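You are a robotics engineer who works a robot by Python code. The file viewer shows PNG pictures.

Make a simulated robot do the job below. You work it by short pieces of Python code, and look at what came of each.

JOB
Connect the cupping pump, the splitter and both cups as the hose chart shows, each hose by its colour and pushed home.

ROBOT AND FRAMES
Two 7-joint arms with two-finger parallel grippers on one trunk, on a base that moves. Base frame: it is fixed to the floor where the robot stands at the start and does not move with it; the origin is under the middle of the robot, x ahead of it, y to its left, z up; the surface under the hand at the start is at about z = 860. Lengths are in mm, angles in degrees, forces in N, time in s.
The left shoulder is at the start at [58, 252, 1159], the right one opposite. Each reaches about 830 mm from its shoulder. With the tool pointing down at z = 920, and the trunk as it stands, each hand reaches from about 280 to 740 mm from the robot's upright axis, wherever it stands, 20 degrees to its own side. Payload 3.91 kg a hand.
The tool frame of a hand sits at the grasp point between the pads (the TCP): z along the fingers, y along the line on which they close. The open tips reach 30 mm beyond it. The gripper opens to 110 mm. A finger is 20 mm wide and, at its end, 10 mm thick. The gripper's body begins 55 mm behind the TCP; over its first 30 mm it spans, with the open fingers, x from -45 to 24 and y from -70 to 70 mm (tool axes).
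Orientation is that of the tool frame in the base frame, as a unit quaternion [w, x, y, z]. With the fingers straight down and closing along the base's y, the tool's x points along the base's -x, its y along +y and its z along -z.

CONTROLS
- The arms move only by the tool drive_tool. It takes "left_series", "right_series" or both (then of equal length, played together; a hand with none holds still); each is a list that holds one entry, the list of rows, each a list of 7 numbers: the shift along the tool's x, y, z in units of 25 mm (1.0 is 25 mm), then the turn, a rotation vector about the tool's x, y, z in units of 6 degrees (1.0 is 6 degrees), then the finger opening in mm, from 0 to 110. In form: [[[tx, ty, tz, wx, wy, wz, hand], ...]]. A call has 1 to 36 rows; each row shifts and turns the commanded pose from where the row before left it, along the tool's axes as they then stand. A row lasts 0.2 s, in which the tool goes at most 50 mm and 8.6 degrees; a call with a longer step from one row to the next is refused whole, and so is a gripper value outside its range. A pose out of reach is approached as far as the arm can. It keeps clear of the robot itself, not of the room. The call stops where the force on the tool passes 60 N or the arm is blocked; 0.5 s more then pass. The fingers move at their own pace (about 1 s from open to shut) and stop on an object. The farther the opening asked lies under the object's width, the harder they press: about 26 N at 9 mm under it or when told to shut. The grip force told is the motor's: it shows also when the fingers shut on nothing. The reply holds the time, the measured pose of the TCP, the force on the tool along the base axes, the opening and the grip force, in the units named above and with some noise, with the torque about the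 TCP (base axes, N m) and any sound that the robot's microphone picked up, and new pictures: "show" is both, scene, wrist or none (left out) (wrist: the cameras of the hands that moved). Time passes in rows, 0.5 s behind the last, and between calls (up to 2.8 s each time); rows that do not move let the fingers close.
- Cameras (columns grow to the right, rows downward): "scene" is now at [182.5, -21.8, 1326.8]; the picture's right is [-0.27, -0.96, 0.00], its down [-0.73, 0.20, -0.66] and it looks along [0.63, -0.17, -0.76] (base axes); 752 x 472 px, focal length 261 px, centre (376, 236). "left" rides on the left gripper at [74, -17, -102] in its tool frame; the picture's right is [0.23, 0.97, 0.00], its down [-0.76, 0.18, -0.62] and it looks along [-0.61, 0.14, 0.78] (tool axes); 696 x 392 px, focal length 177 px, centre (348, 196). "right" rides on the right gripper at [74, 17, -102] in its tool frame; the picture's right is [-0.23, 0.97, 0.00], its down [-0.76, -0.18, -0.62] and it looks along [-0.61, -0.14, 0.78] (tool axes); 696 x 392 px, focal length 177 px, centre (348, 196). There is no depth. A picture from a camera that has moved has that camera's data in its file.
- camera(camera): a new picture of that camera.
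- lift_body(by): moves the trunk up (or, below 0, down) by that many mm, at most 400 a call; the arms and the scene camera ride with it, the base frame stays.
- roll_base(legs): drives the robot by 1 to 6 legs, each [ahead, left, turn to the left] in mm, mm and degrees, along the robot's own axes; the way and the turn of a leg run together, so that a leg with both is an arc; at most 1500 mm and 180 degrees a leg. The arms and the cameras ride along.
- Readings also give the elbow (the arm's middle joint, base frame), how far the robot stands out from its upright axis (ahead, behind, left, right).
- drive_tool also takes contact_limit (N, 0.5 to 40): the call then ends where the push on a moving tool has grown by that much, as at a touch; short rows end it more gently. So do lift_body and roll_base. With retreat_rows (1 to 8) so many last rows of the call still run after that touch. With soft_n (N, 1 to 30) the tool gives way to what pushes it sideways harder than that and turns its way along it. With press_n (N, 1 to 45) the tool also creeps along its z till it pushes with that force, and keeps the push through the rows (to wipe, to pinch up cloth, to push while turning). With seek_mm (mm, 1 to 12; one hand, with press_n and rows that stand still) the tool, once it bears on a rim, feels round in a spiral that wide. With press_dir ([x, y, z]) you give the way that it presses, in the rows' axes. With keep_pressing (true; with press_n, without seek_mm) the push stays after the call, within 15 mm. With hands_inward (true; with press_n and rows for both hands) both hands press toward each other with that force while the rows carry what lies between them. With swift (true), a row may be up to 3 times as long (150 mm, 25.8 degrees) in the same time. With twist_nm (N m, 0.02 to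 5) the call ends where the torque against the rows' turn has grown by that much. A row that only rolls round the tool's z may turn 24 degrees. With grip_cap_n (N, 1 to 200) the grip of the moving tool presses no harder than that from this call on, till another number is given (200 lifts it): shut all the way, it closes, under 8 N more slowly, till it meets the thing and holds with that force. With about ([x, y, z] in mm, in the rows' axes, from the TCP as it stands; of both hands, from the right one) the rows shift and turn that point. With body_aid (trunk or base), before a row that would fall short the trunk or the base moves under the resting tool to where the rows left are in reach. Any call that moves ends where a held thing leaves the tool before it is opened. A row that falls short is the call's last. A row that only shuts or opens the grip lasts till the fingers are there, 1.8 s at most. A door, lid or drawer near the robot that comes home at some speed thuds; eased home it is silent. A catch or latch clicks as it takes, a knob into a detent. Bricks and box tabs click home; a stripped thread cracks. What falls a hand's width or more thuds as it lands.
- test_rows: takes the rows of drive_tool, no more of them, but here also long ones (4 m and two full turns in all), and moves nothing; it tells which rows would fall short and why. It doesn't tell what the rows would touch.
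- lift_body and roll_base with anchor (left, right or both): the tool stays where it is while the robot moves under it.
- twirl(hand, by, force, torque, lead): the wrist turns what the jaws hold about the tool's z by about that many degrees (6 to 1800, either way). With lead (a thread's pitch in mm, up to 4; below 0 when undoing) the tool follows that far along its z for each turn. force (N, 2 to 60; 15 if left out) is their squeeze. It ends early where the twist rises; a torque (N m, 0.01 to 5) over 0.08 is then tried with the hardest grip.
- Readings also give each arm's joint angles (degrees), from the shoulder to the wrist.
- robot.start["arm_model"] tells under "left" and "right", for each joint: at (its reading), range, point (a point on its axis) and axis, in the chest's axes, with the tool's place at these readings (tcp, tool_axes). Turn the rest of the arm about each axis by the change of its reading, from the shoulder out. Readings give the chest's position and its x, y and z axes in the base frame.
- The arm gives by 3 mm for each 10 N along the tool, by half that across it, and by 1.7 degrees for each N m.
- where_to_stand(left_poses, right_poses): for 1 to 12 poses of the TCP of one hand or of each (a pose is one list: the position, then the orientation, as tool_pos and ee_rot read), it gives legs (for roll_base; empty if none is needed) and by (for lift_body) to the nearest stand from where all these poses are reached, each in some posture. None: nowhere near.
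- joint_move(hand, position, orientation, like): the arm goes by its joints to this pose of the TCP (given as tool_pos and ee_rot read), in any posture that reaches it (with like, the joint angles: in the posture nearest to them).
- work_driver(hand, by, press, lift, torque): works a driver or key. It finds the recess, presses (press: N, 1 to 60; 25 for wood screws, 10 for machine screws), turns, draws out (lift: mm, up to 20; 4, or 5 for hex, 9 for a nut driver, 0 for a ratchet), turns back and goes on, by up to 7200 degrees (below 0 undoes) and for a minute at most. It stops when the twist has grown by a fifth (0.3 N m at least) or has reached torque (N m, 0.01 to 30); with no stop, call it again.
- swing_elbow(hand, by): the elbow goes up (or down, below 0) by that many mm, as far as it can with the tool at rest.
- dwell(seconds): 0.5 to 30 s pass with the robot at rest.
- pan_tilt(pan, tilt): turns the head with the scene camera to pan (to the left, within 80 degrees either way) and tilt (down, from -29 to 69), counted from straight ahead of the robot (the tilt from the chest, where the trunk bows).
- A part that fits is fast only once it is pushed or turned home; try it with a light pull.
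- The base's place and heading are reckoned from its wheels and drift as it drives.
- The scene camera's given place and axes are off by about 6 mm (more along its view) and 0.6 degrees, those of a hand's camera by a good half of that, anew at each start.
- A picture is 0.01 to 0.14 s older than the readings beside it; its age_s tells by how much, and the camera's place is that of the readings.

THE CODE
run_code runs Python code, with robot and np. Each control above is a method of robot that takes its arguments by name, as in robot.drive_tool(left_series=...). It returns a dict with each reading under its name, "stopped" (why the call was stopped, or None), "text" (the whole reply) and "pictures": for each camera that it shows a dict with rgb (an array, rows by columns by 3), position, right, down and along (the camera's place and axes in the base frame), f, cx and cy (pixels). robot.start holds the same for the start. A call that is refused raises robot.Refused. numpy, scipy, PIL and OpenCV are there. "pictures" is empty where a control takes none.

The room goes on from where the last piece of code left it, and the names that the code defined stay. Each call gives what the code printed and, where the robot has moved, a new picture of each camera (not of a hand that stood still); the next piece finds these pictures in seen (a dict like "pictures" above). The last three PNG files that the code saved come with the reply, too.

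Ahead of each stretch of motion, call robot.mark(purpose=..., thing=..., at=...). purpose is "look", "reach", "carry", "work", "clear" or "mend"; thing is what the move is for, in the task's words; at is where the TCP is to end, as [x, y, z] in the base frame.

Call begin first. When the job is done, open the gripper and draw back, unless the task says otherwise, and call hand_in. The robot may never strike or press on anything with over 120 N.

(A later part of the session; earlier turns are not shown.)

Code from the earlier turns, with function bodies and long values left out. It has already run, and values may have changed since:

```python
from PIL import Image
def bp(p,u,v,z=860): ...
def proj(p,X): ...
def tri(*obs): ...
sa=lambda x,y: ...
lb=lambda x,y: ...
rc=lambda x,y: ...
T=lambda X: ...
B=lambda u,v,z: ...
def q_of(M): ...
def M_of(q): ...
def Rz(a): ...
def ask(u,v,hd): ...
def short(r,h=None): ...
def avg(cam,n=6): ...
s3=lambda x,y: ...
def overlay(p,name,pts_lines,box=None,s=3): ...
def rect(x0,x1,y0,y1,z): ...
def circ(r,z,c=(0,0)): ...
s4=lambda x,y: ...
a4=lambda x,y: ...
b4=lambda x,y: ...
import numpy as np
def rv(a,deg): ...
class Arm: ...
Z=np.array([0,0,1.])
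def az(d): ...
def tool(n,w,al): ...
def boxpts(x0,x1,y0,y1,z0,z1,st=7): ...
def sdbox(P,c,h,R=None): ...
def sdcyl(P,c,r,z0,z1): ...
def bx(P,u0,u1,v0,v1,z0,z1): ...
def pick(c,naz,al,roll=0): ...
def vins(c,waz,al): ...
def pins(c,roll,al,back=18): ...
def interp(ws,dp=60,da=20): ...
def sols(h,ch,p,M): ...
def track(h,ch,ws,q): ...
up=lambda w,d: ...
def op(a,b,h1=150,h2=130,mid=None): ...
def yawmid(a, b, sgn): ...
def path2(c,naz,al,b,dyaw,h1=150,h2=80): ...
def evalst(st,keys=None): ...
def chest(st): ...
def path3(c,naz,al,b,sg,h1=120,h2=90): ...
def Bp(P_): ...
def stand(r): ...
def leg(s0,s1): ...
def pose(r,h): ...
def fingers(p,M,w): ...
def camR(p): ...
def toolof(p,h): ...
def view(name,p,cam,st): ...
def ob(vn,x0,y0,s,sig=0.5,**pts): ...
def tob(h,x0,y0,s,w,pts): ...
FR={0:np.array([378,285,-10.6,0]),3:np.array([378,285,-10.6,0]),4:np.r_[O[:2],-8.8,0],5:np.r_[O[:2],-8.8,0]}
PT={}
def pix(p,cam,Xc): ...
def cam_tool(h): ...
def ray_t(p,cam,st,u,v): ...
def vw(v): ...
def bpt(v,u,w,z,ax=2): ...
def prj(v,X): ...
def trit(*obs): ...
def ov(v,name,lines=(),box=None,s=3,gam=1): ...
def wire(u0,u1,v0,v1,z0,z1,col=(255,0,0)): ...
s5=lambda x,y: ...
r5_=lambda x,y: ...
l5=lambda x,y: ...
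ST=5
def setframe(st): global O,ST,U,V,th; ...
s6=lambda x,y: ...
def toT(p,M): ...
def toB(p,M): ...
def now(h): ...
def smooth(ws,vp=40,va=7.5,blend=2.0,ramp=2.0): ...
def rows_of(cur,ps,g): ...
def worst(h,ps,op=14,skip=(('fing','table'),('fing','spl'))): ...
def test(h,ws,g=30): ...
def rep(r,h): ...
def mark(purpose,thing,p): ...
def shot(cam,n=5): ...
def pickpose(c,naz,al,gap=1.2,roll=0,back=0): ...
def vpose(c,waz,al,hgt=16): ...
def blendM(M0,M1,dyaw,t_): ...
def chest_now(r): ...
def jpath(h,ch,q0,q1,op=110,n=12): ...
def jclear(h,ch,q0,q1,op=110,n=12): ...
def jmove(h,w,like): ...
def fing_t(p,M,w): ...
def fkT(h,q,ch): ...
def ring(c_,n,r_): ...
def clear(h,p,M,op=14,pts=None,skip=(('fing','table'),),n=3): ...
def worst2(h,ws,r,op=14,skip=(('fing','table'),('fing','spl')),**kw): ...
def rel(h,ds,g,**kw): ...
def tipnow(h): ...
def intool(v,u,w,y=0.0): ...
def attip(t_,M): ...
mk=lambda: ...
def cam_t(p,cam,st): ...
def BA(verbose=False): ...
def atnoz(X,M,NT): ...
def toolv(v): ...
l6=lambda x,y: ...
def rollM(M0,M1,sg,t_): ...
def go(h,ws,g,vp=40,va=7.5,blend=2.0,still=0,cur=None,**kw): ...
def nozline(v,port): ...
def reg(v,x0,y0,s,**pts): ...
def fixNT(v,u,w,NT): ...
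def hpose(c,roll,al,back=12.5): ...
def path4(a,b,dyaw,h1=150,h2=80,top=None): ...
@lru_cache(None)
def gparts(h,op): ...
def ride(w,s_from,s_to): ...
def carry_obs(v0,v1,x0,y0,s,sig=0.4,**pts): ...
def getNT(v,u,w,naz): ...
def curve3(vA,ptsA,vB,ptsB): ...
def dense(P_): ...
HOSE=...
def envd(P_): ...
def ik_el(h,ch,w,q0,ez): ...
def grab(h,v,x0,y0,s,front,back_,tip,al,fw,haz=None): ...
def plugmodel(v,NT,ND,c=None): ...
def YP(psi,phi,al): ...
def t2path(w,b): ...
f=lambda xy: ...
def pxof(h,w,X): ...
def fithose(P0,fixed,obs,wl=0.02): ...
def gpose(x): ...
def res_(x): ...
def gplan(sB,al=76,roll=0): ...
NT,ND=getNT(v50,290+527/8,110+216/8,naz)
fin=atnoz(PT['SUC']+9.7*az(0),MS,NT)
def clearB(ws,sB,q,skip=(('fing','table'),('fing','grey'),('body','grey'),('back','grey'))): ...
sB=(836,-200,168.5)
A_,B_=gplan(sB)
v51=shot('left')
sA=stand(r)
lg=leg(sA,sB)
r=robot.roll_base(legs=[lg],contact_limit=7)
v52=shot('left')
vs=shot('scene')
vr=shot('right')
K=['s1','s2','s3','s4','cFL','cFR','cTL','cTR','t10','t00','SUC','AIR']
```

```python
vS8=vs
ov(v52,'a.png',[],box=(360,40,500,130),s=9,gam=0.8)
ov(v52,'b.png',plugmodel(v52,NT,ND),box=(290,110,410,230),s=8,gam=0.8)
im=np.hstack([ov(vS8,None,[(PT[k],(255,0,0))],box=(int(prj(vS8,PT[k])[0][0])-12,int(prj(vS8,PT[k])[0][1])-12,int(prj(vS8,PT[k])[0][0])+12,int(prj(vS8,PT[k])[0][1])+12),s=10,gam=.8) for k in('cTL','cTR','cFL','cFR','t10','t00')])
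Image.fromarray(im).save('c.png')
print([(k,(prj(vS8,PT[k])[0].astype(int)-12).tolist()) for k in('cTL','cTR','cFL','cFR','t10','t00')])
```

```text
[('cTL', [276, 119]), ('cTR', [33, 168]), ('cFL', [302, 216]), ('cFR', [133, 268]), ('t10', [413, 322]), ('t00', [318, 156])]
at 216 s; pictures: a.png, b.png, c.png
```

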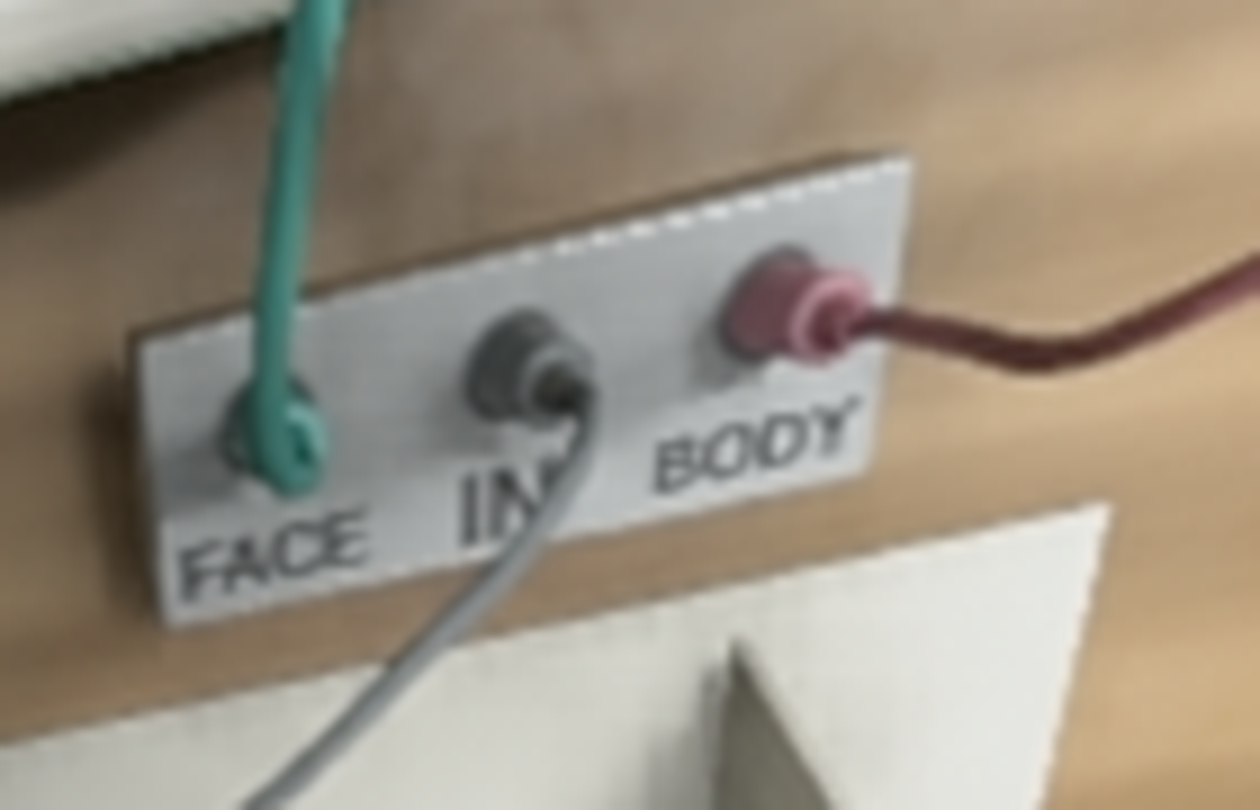

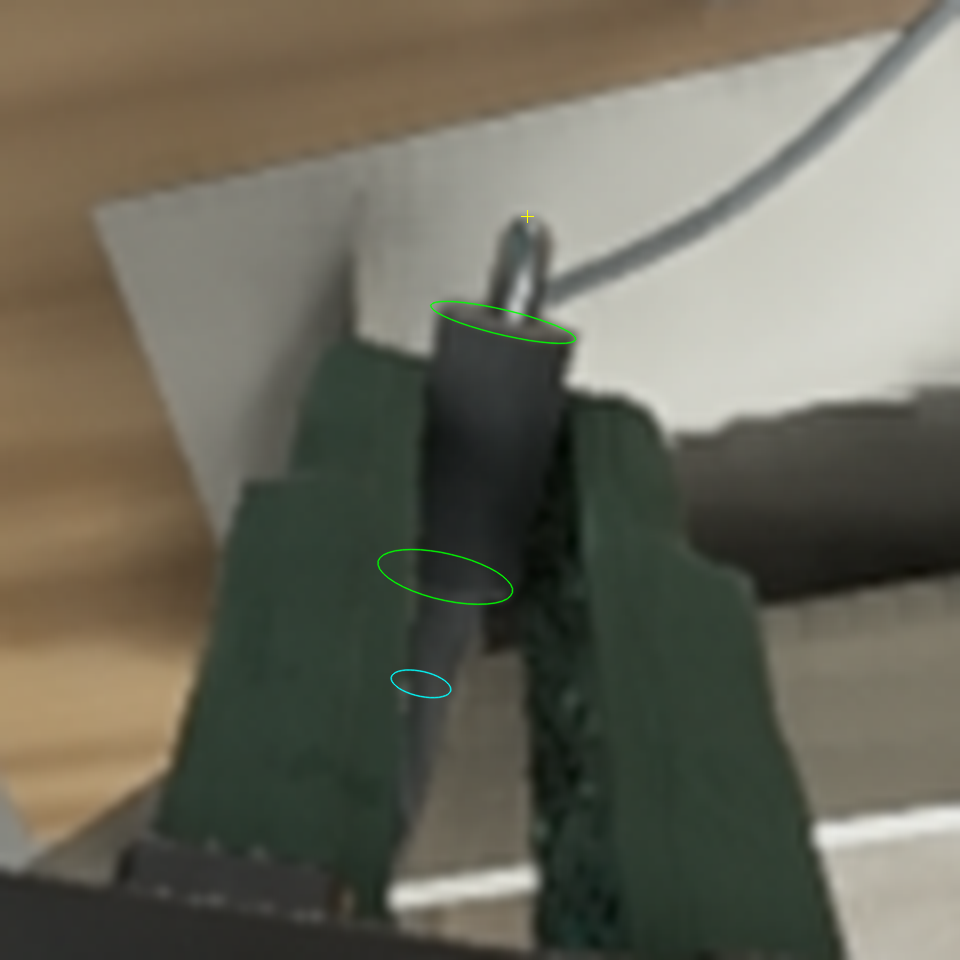

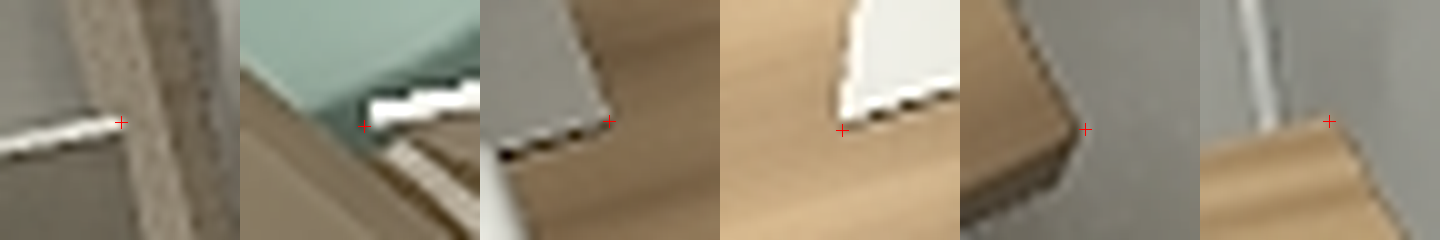

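```python
ob(v52,360,40,9,sig=0.4,s1=(912,155),s2=(864,470),s3=(139,343),s4=(166,627),cFR=(1112,502),IN=(520,365),BODY=(779,302))
ob(v52,290,110,8,sig=0.4,cFL=(90,210))
ob(vS8,276,119,10,sig=0.7,cTL=(124,122));ob(vS8,33,168,10,sig=0.8,cTR=(130,116));ob(vS8,302,216,10,cFL=(132,119));ob(vS8,133,268,10,cFR=(120,124));ob(vS8,413,322,10,sig=.7,t10=(118,127));ob(vS8,318,156,10,sig=.7,t00=(134,117))
BA();print(FR[7],FR[8],PT['SUC'],stand(r),tipnow('left'))
HOSE.pop('grey',None)
for tp_,psi,phi in[((240,-196,1035),-5,0),((245,-200,1030),-10,0),((240,-196,1050),-5,-5),((255,-196,1010),-5,0)]:
    w=attip(tp_,YP(psi,phi,76));o_,px_,d_=pxof('left',w,PT['SUC'])
    print(tp_,psi,phi,o_,px_,d_,'graze',np.degrees(np.arcsin((PT['SUC'][0]-o_[0])/np.linalg.norm(PT['SUC']-o_))).round(1),worst2('left',[w],r),test('left',[w],0))
```

```text
cost 108.4 n 322 FING [ 1.12 30.3 ] TZ [860.17] {'scene': [-2.0, -4.62, -6.55, 0.42, 0.41, 0.16], 'left': [0.06, 0.53, 6.87, -0.06, -0.53, 0.11], 'right': [4.56, -0.22, 8.4, -0.27, -0.16, -0.23]} {'L0': {'t00': [-0.8, 0.4]}, 'S4': {'s2': [0.1, -1.2], 's4': [-0.8, -0.7]}, 'R4': {'t10': [-0.8, 0.7]}, 'L_88': {'IN': [-0.9, 0.1], 'BODY': [-0.9, 0.2]}}
[343.21 277.65  -9.62   0.  ] [342.65 278.29  -9.82   0.  ] [ 324.04 -195.74  894.34] [ 836.33 -200.25  168.72] [ 254.71 -227.6  1110.33]
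(240, -196, 1035) -5 0 [ 278. -183. 1175.] [352.  77.] 236.0 graze 9.3 (6, [(17, 'back', 'chart', 5), (31, 'body', 'chart', 5), (40, 'fing', 'chart', 5), (52, 'neck', 'chart', 5), (67, 'fing', 'teal', 2)], [134.0, 9.0, -116.0, 51.0, 129.0, -96.0, 43.0]) every row is in reach
(245, -200, 1030) -10 0 [ 284. -191. 1170.] [343.  80.] 233.0 graze 8.3 (5, [(14, 'back', 'chart', 4), (28, 'body', 'chart', 4), (42, 'fing', 'chart', 4), (51, 'neck', 'chart', 4), (63, 'fing', 'teal', 2)], [134.0, 10.0, -116.0, 54.0, 127.0, -95.0, 39.0]) every row is in reach
(240, -196, 1050) -5 -5 [ 266. -182. 1192.] [349.  91.] 261.0 graze 11.0 (6, [(25, 'back', 'chart', 5), (36, 'body', 'chart', 5), (39, 'fing', 'chart', 5), (59, 'neck', 'chart', 5), (71, 'fing', 'teal', 2)], [132.0, 5.0, -115.0, 40.0, 131.0, -104.0, 39.0]) every row is in reach
(255, -196, 1010) -5 0 [ 293. -183. 1150.] [351.  88.] 220.0 graze 6.9 (6, [(15, 'back', 'chart', 5), (34, 'body', 'chart', 5), (39, 'neck', 'chart', 5), (50, 'fing', 'chart', 5), (58, 'fing', 'teal', 2)], [134.0, 12.0, -117.0, 59.0, 128.0, -91.0, 46.0]) every row is in reach
at 216 s; pictures: scene
```

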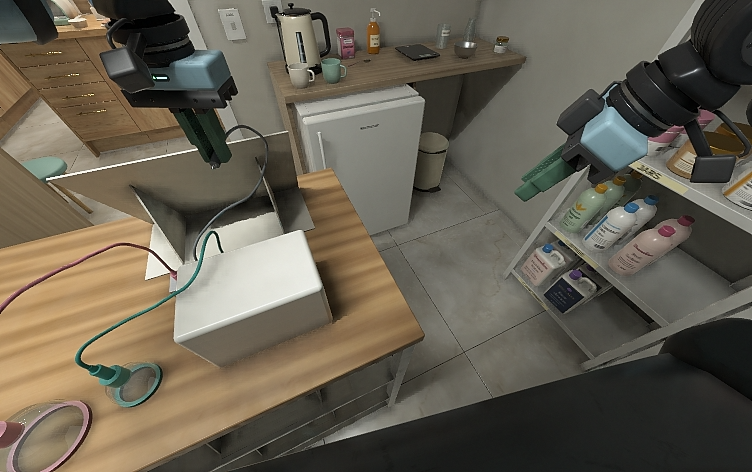

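```python
w=attip((238,-197,1048),YP(-3,-5,76))
print(worst2('left',[w],r),test('left',[w],0))
r=go('left',[w],0,vp=20,va=6,still=2,contact_limit=None) if False else go('left',[w],0,vp=20,va=6,still=2)
v53=shot('left',12);vs=shot('scene')
ov(v53,'a.png',[(PT[k],(255,0,0)) for k in K],s=2,gam=0.8);ov(vs,'b.png',[],box=(0,0,500,400),s=2.5)
ov(v53,'c.png',[],box=(300,30,460,130),s=9,gam=0.7);print(prj(v53,PT['SUC']),prj(v53,PT['AIR']))
```

```text
(6, [(23, 'back', 'chart', 5), (35, 'body', 'chart', 5), (37, 'fing', 'chart', 5), (57, 'neck', 'chart', 5), (71, 'fing', 'teal', 2)], [132.0, 5.0, -116.0, 40.0, 131.0, -104.0, 40.0]) every row is in reach
t 217.9 left stop: None tip [ 237.8 -194.5 1048.9] F [-1.1 -0.8  0.1] Mo [0.0, -0.02, -0.02] w 12.5 gf 26.2 q [131.6, 6.0, -113.7, 40.6, 129.8, -104.0, 41.0] ["left joints allow a turn about the tool's z of: [210.0, -140.0]"]
[[350.07  90.06]] [[411.61 102.73]]
at 218 s; pictures: scene, left, a.png, b.png, c.png
```

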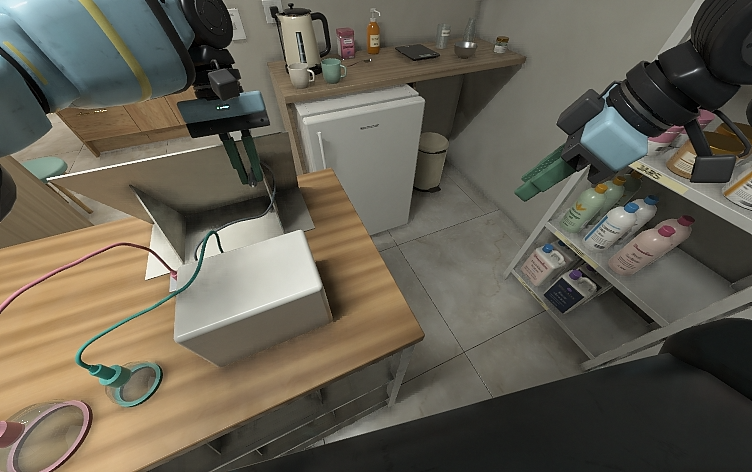

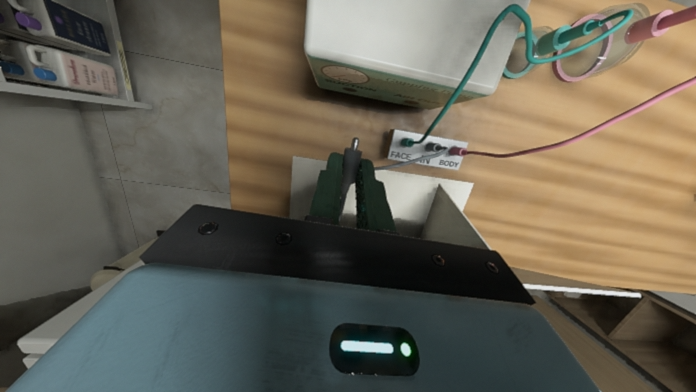

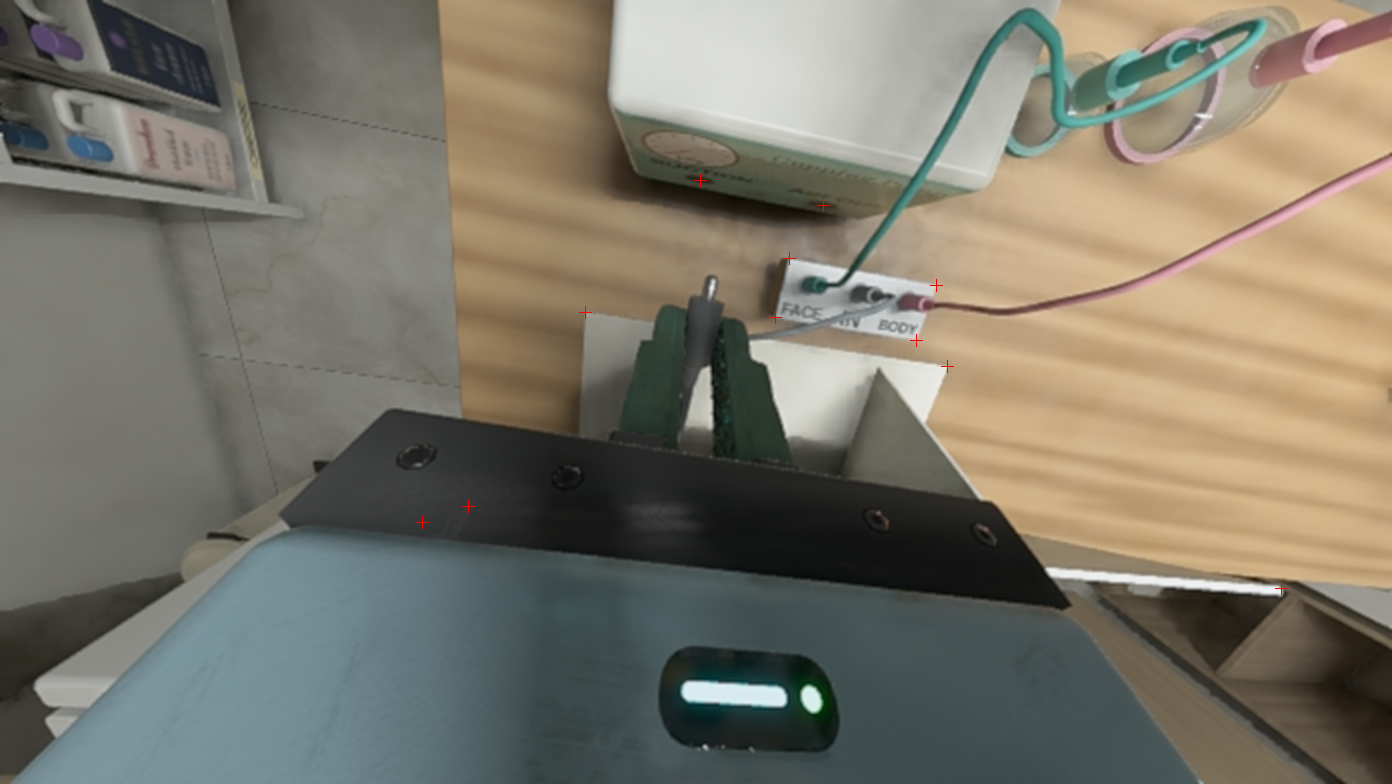

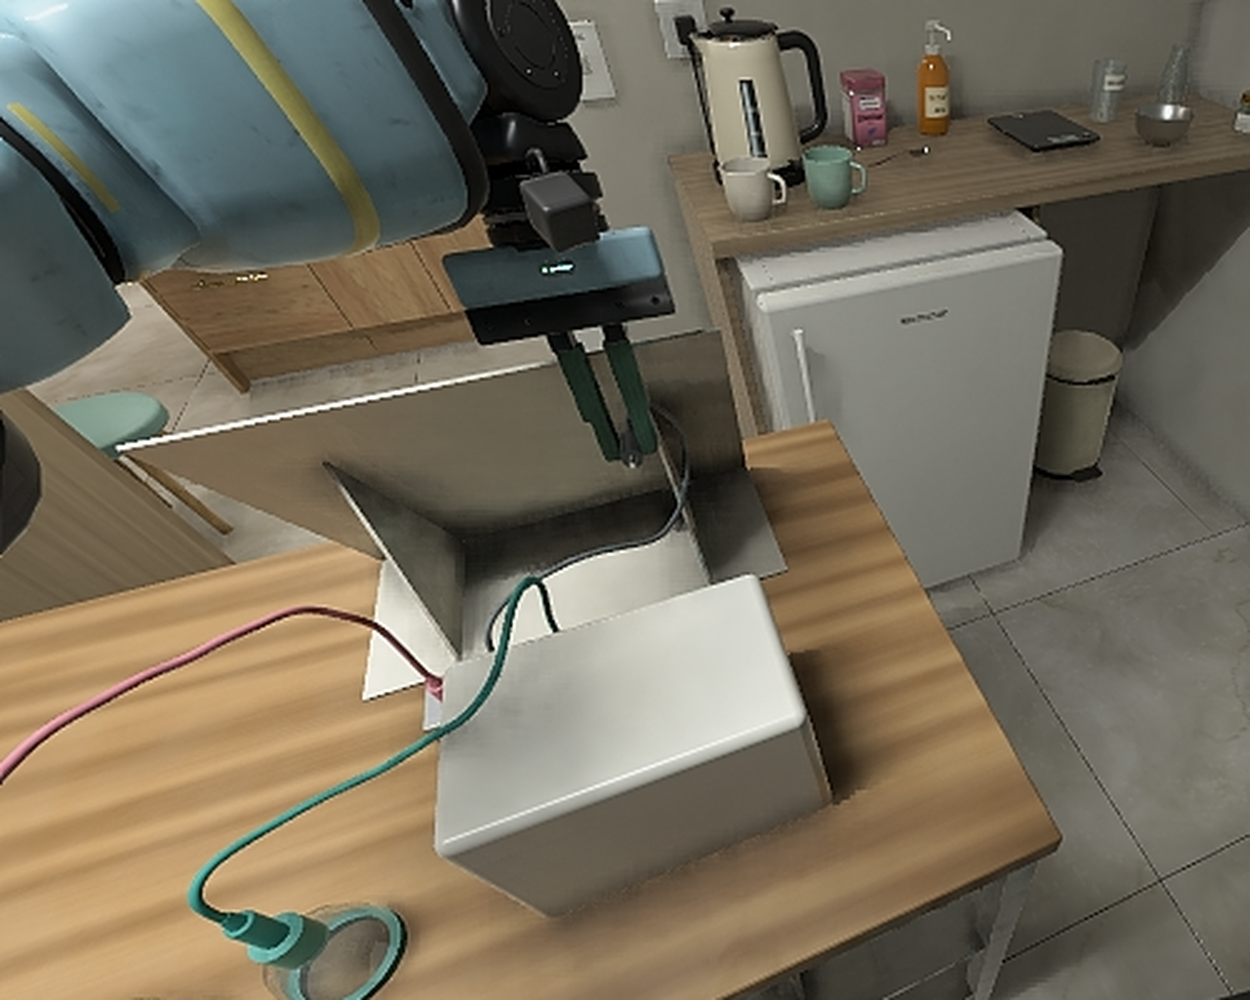

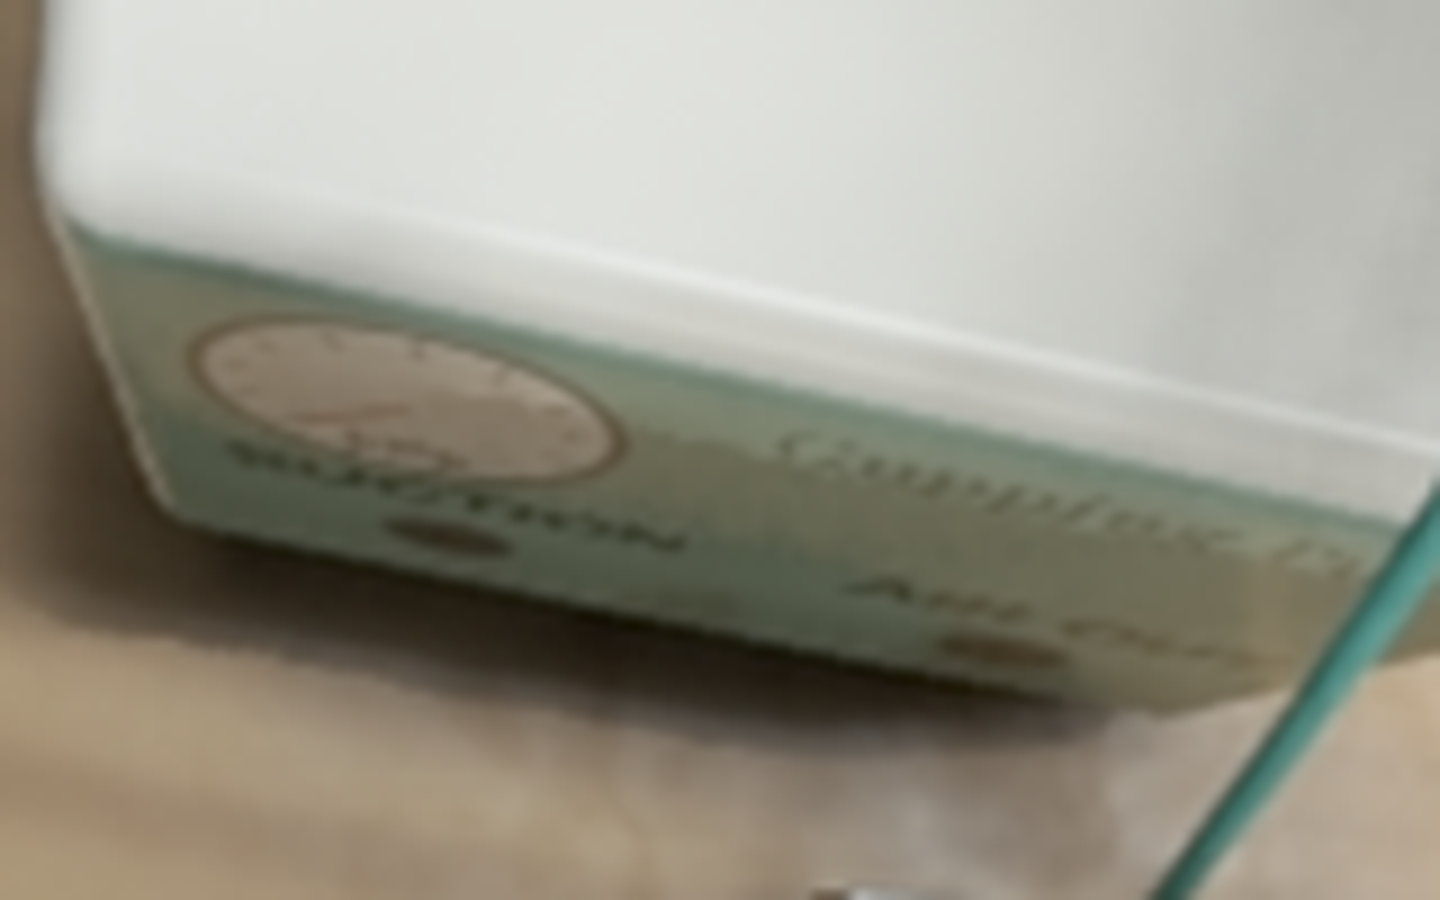

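```python
ob(v53,300,30,9,sig=0.25,SUC=(449,538),AIR=(1005,652))
ov(v53,'a.png',[(PT[k],(255,0,0)) for k in K],box=(380,115,490,195),s=11,gam=0.8)
ov(v53,'b.png',plugmodel(v53,NT,ND)+[(PT['cFL'],(255,0,0))],box=(285,110,405,230),s=8,gam=0.8)
ov(vs,'c.png',plugmodel(vs,NT,ND,toolv(v53))+fing_t(*toolv(v53),12.5),box=(225,150,295,230),s=13,gam=0.6)
```

```text
at 218 s; pictures: a.png, b.png, c.png
```

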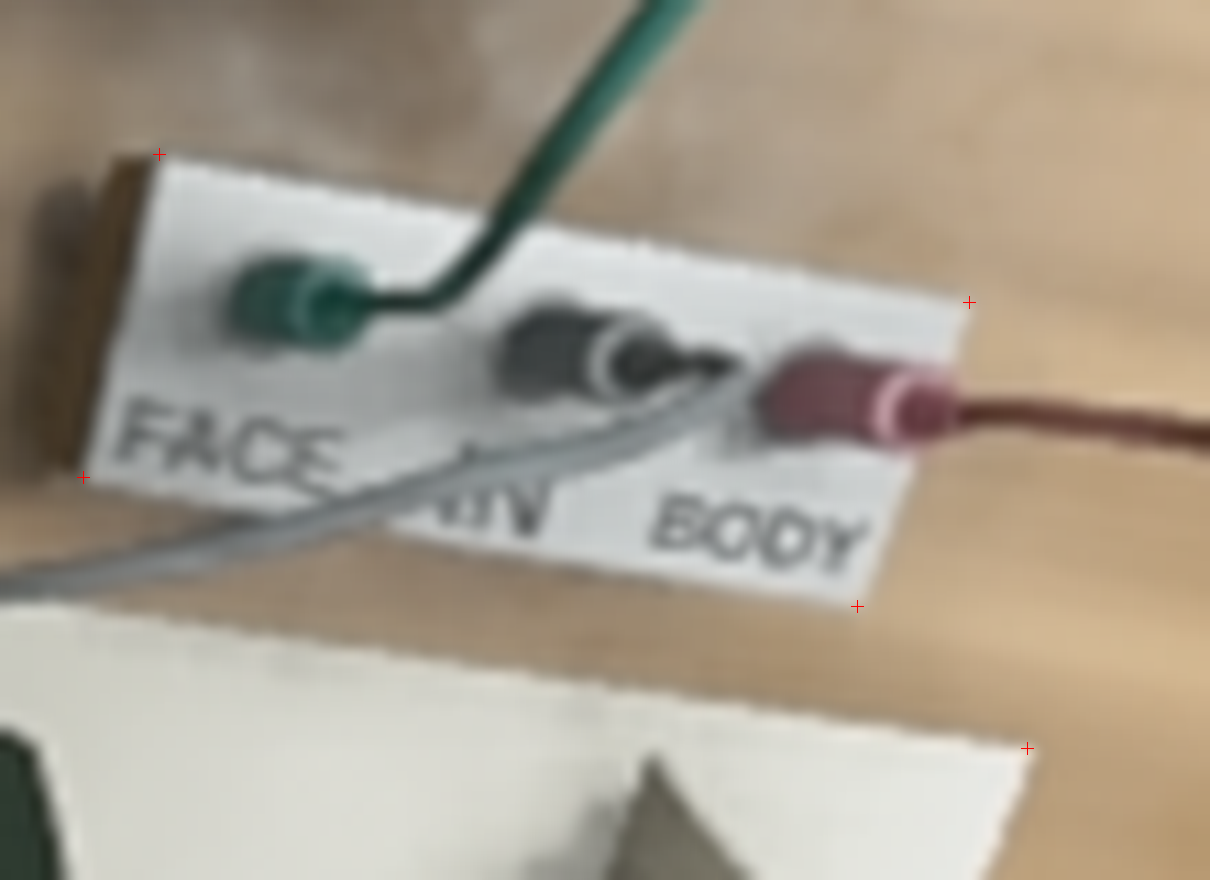

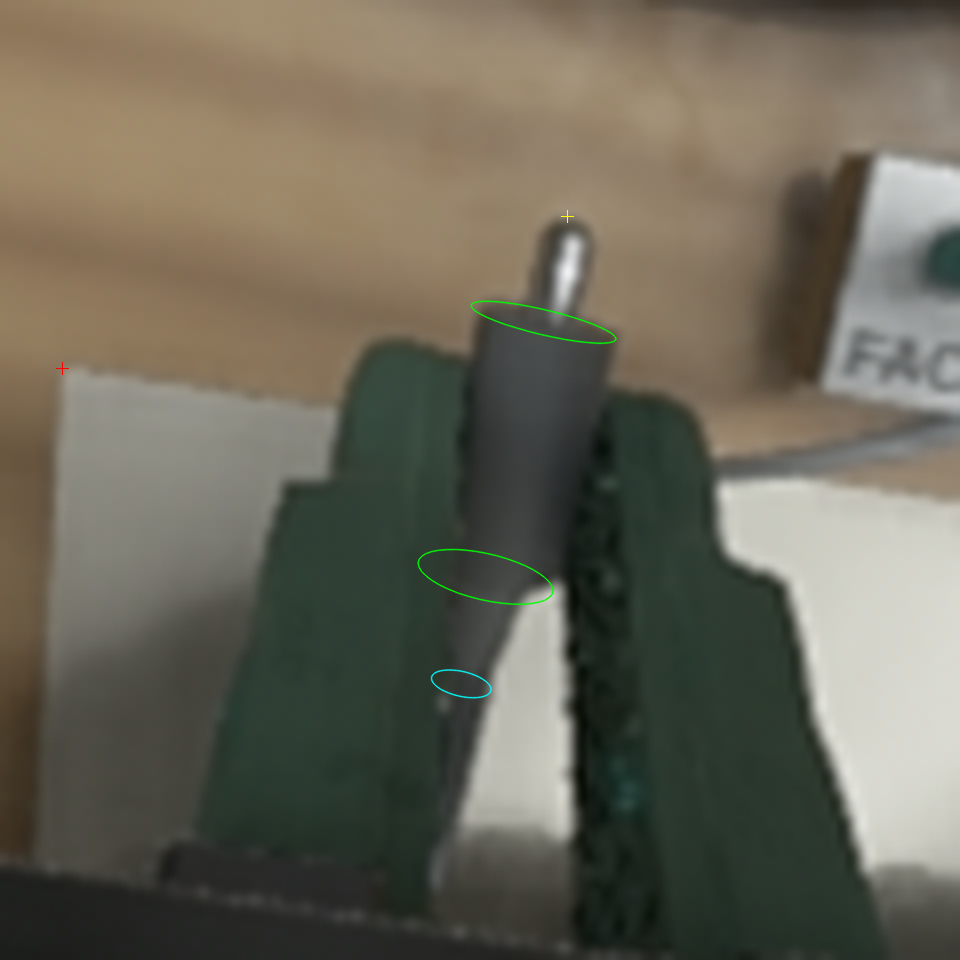

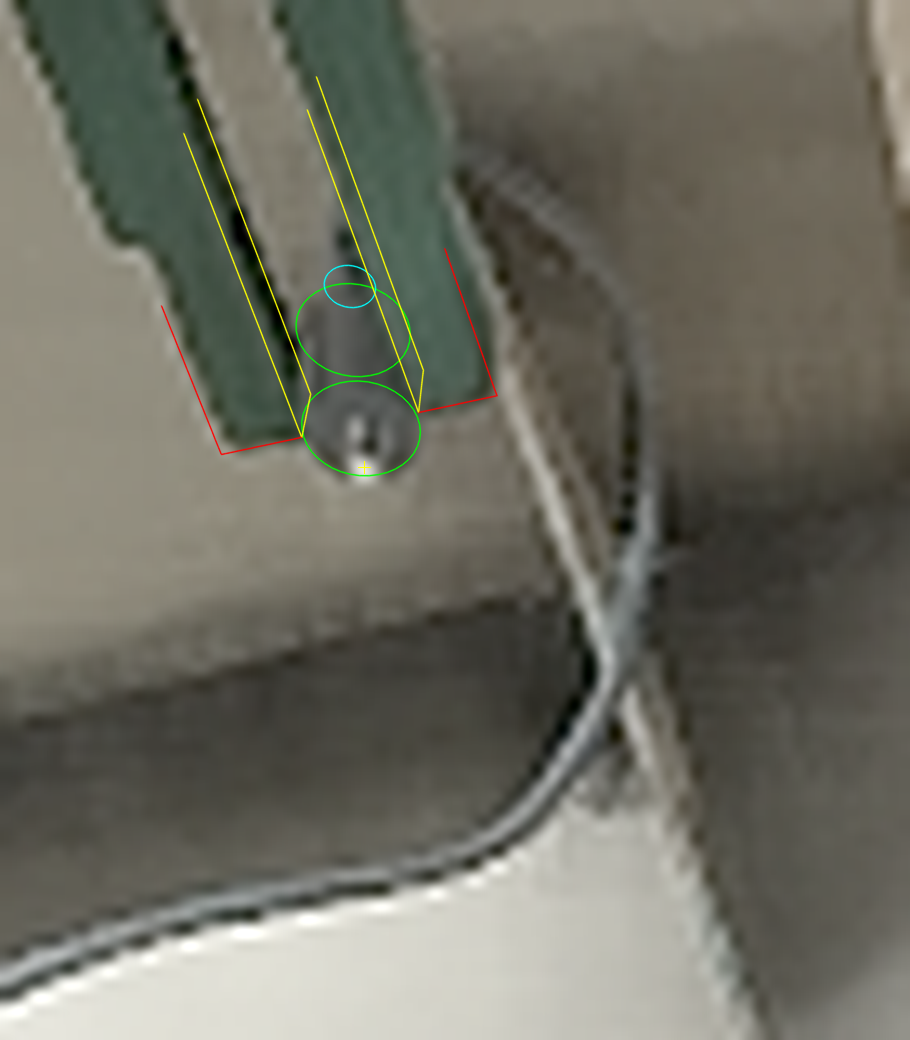

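```python
ob(v53,380,115,11,sig=0.4,s1=(974,303),s2=(860,609),s3=(159,153),s4=(84,481),cFR=(1036,750));ob(v53,285,110,8,sig=0.4,cFL=(63,367))
BA();print(FR[8],PT['SUC'],PT['AIR'])
fz=np.degrees(np.arctan2(-(PT['SUC']-PT['AIR'])[0],(PT['SUC']-PT['AIR'])[1]));print('face normal az',fz)
ov(vS8,'c.png',plugmodel(vS8,NT,ND,toolv(v52))+fing_t(*toolv(v52),12.5),box=(190,140,240,185),s=20,gam=0.6)
MS=tool(az(0),Z,76.1);fin=atnoz(PT['SUC']+9.7*az(0),MS,NT)
ws=[attip((262,-196,1018),YP(-1,0,76)),attip((281,-196,972),YP(0,2,76)),up(fin,(-23,0,40))]
print(worst2('left',ws+[up(fin,(-20,0,0)),fin],r,vp=12));tt=test('left',ws+[up(fin,(-20,0,0)),fin],0);print(tt)
if 'every row' in tt:
    r=go('left',ws,0,vp=15,va=5,blend=2,still=2,cur=toolv(v53))
    v54=shot('left');vs=shot('scene');vr=shot('right');print(T(r['left_elbow']))
    ov(v54,'a.png',[(PT[k],(255,0,0)) for k in K],s=2,gam=0.8);ov(vs,'b.png',[],box=(0,0,500,400),s=2.5)
```

```text
cost 110.2 n 338 FING [ 1.1  30.31] TZ [860.18] {'scene': [-1.96, -4.59, -6.59, 0.42, 0.4, 0.17], 'left': [0.1, 0.52, 6.94, -0.05, -0.54, 0.11], 'right': [4.57, -0.22, 8.43, -0.27, -0.16, -0.22]} {'S0': {'large': [0.3, 0.9]}, 'L0': {'t00': [-0.8, 0.4]}, 'S4': {'s2': [0.1, -1.2], 's4': [-0.8, -0.7]}, 'R4': {'t10': [-0.9, 0.7]}, 'L_88': {'IN': [-0.9, 0.1], 'BODY': [-0.9, 0.2]}}
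[342.75 278.28  -9.84   0.  ] [ 324.21 -195.16  894.22] [ 323.92 -291.63  894.13]
face normal az -0.17142666707689028
(19, [(2, 'fing', 'pump', 18), (8, 'body', 'pump', 18), (17, 'back', 'chart', 2), (21, 'neck', 'pump', 18), (23, 'wrist', 'chart', 15)], [127.0, 17.0, -120.0, 78.0, 121.0, -74.0, 61.0])
every row is in reach
t 220.6 left stop: None tip [ 287.2 -195.5  929.7] F [-0.4  0.7 -0.3] Mo [0.0, -0.01, -0.01] w 12.5 gf 25.9 q [129.7, 16.0, -119.4, 73.0, 124.4, -78.4, 57.6] ["left joints allow a turn about the tool's z of: [230.0, -130.0]"]
[ 404.66 -440.41 1232.2 ]
at 221 s; pictures: scene, left, c.png, a.png, b.png
```

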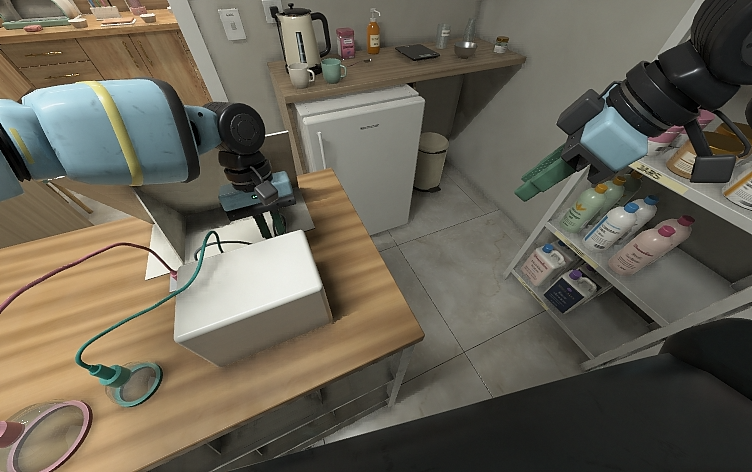

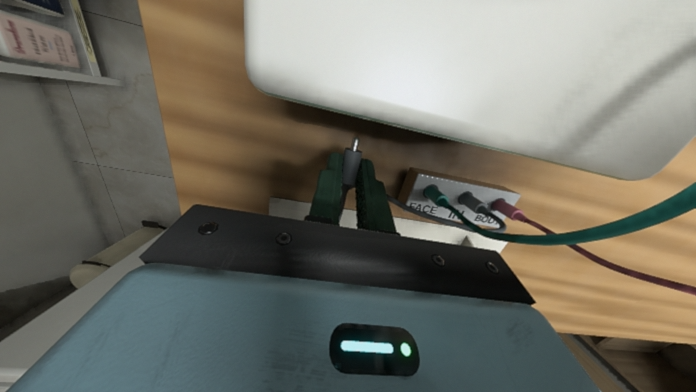

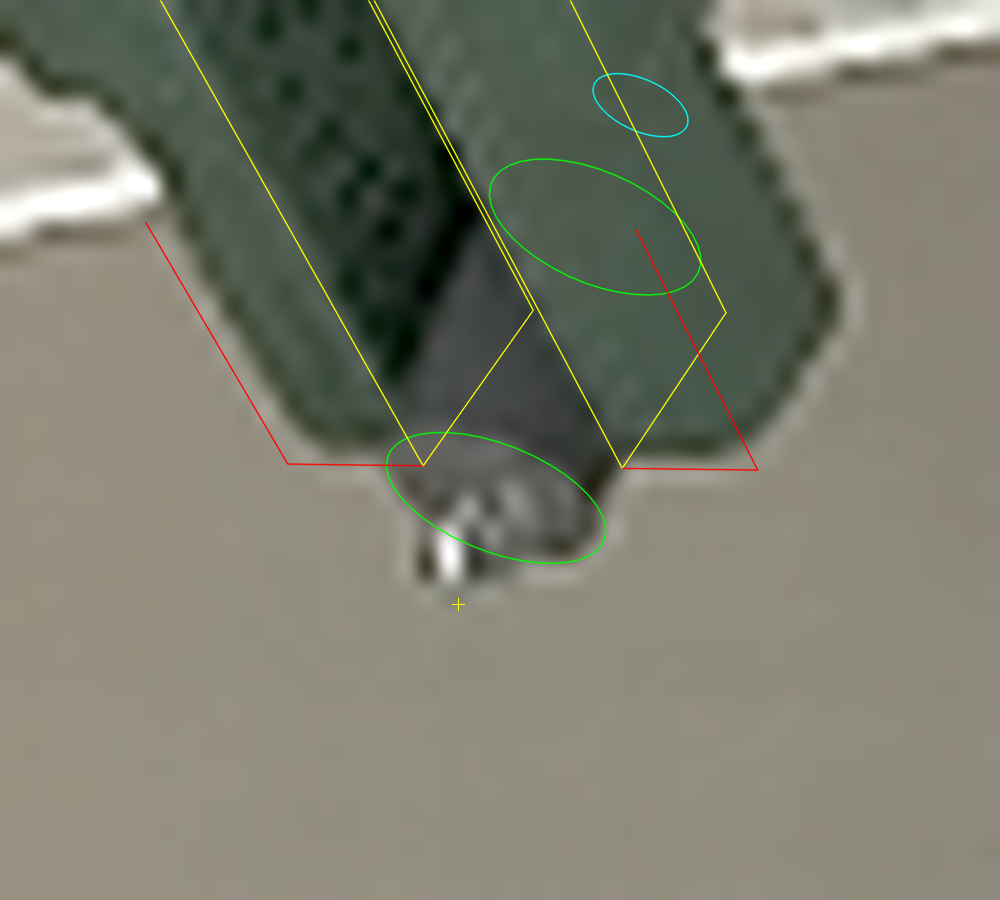

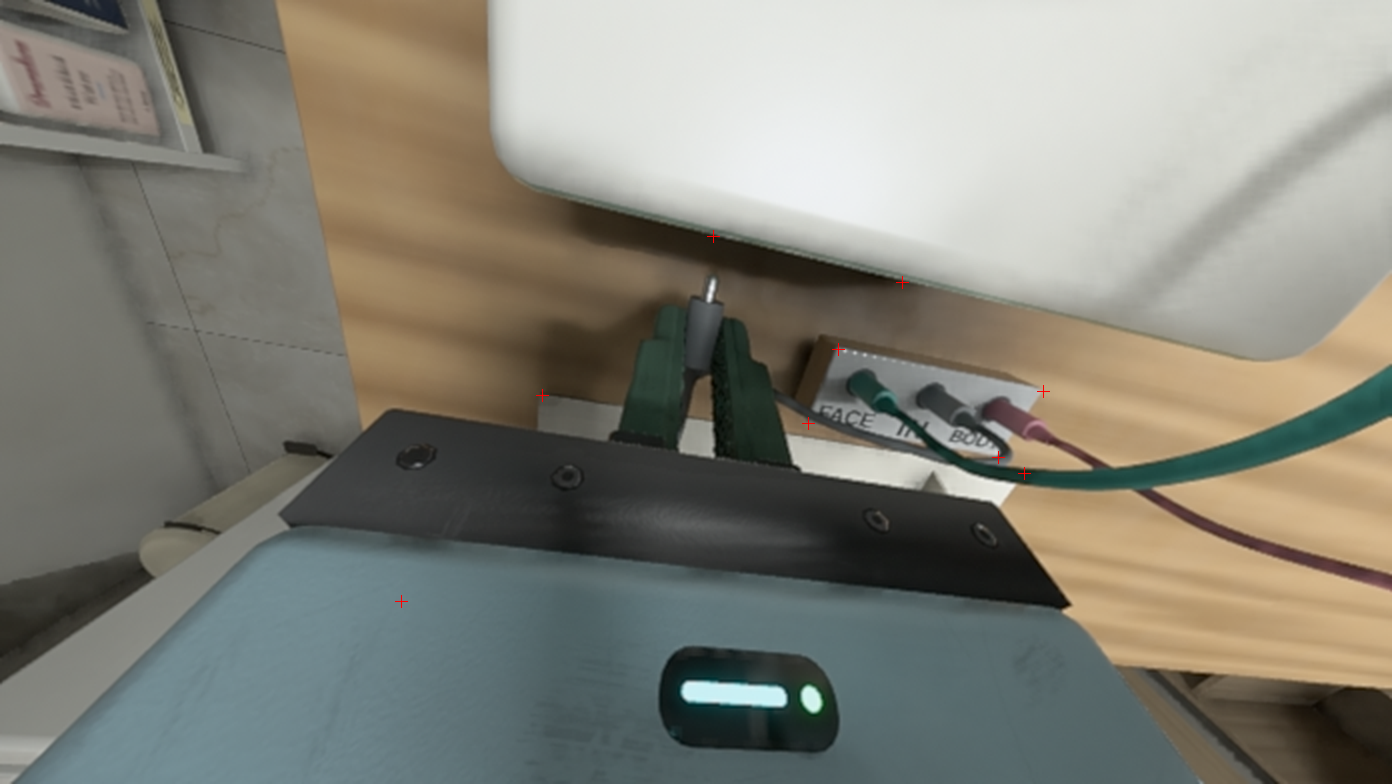

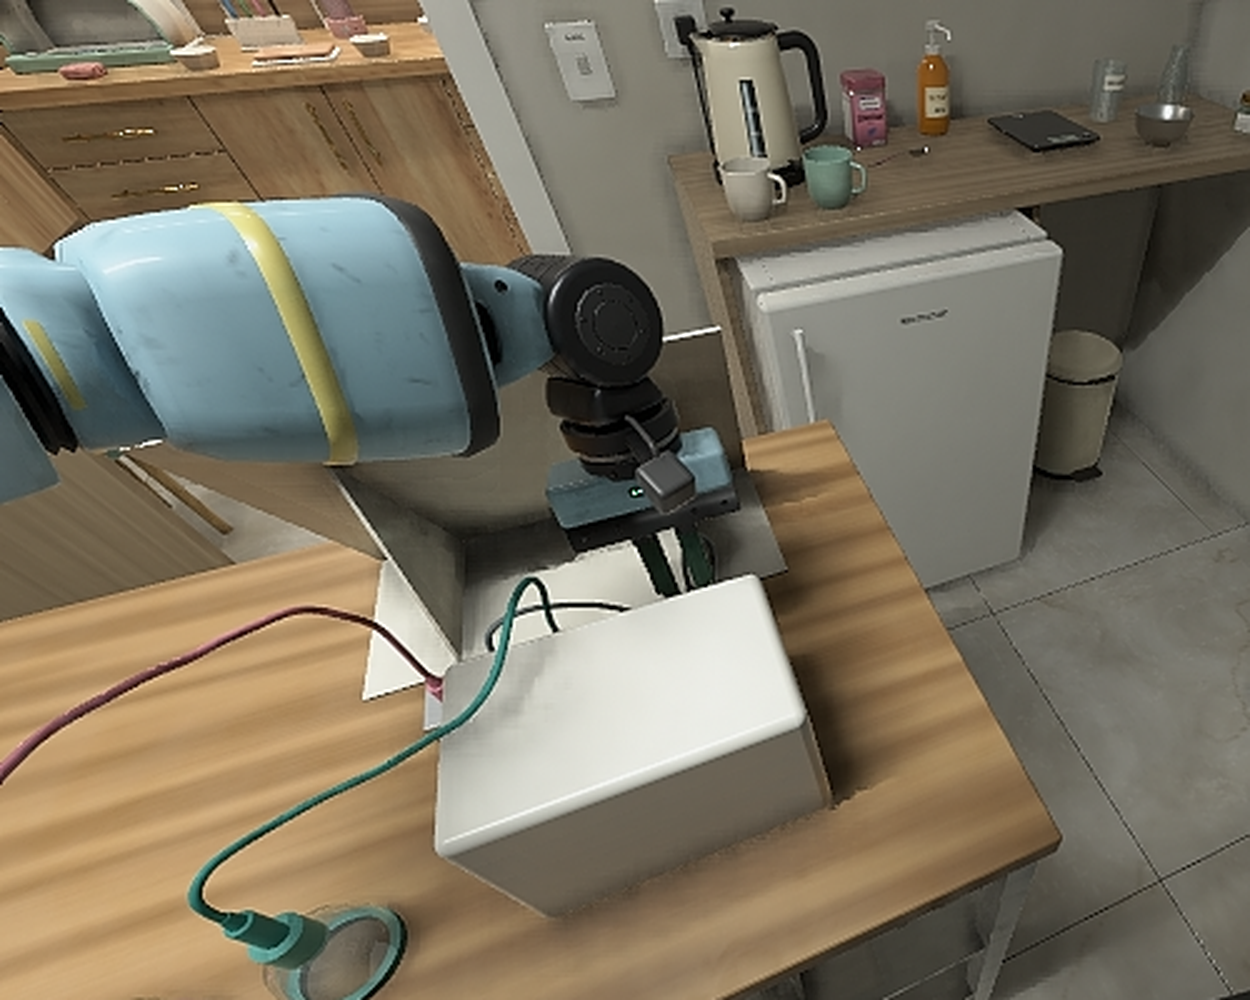

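```python
c=toolv(v54);print(c[0]+c[1]@NT-PT['SUC'],c[1]@ND)
ov(v54,'c.png',[(PT[k],(255,0,0)) for k in K],box=(390,155,540,245),s=8,gam=0.6)
r=go('left',[up(fin,(-19.7,0,0))],0,vp=8,blend=2,still=2,cur=c)
v55=shot('left',8);vs=shot('scene');c=toolv(v55);print(c[0]+c[1]@NT-PT['SUC'],c[1]@ND,r['left_mean force'])
ov(v55,'a.png',[(PT[k],(255,0,0)) for k in K]+plugmodel(v55,NT,ND),box=(240,90,600,280),s=4,gam=0.55);ov(vs,'b.png',[],box=(0,0,500,400),s=2.5)
```

```text
[-12.09   1.17  41.03] [ 1. -0. -0.]
t 222.7 left stop: None tip [ 290.  -195.8  890. ] F [ 0.6 -0.2 -0.9] Mo [-0.01, 0.02, -0.01] w 12.5 gf 26.2 q [125.3, 15.8, -119.9, 72.3, 122.0, -75.5, 57.5] ["left joints allow a turn about the tool's z of: [230.0, -120.0]"]
[-11.05   0.23  -0.08] [1. 0. 0.] [0.1, 0.31, 0.06]
at 223 s; pictures: scene, left, c.png, a.png, b.png
```

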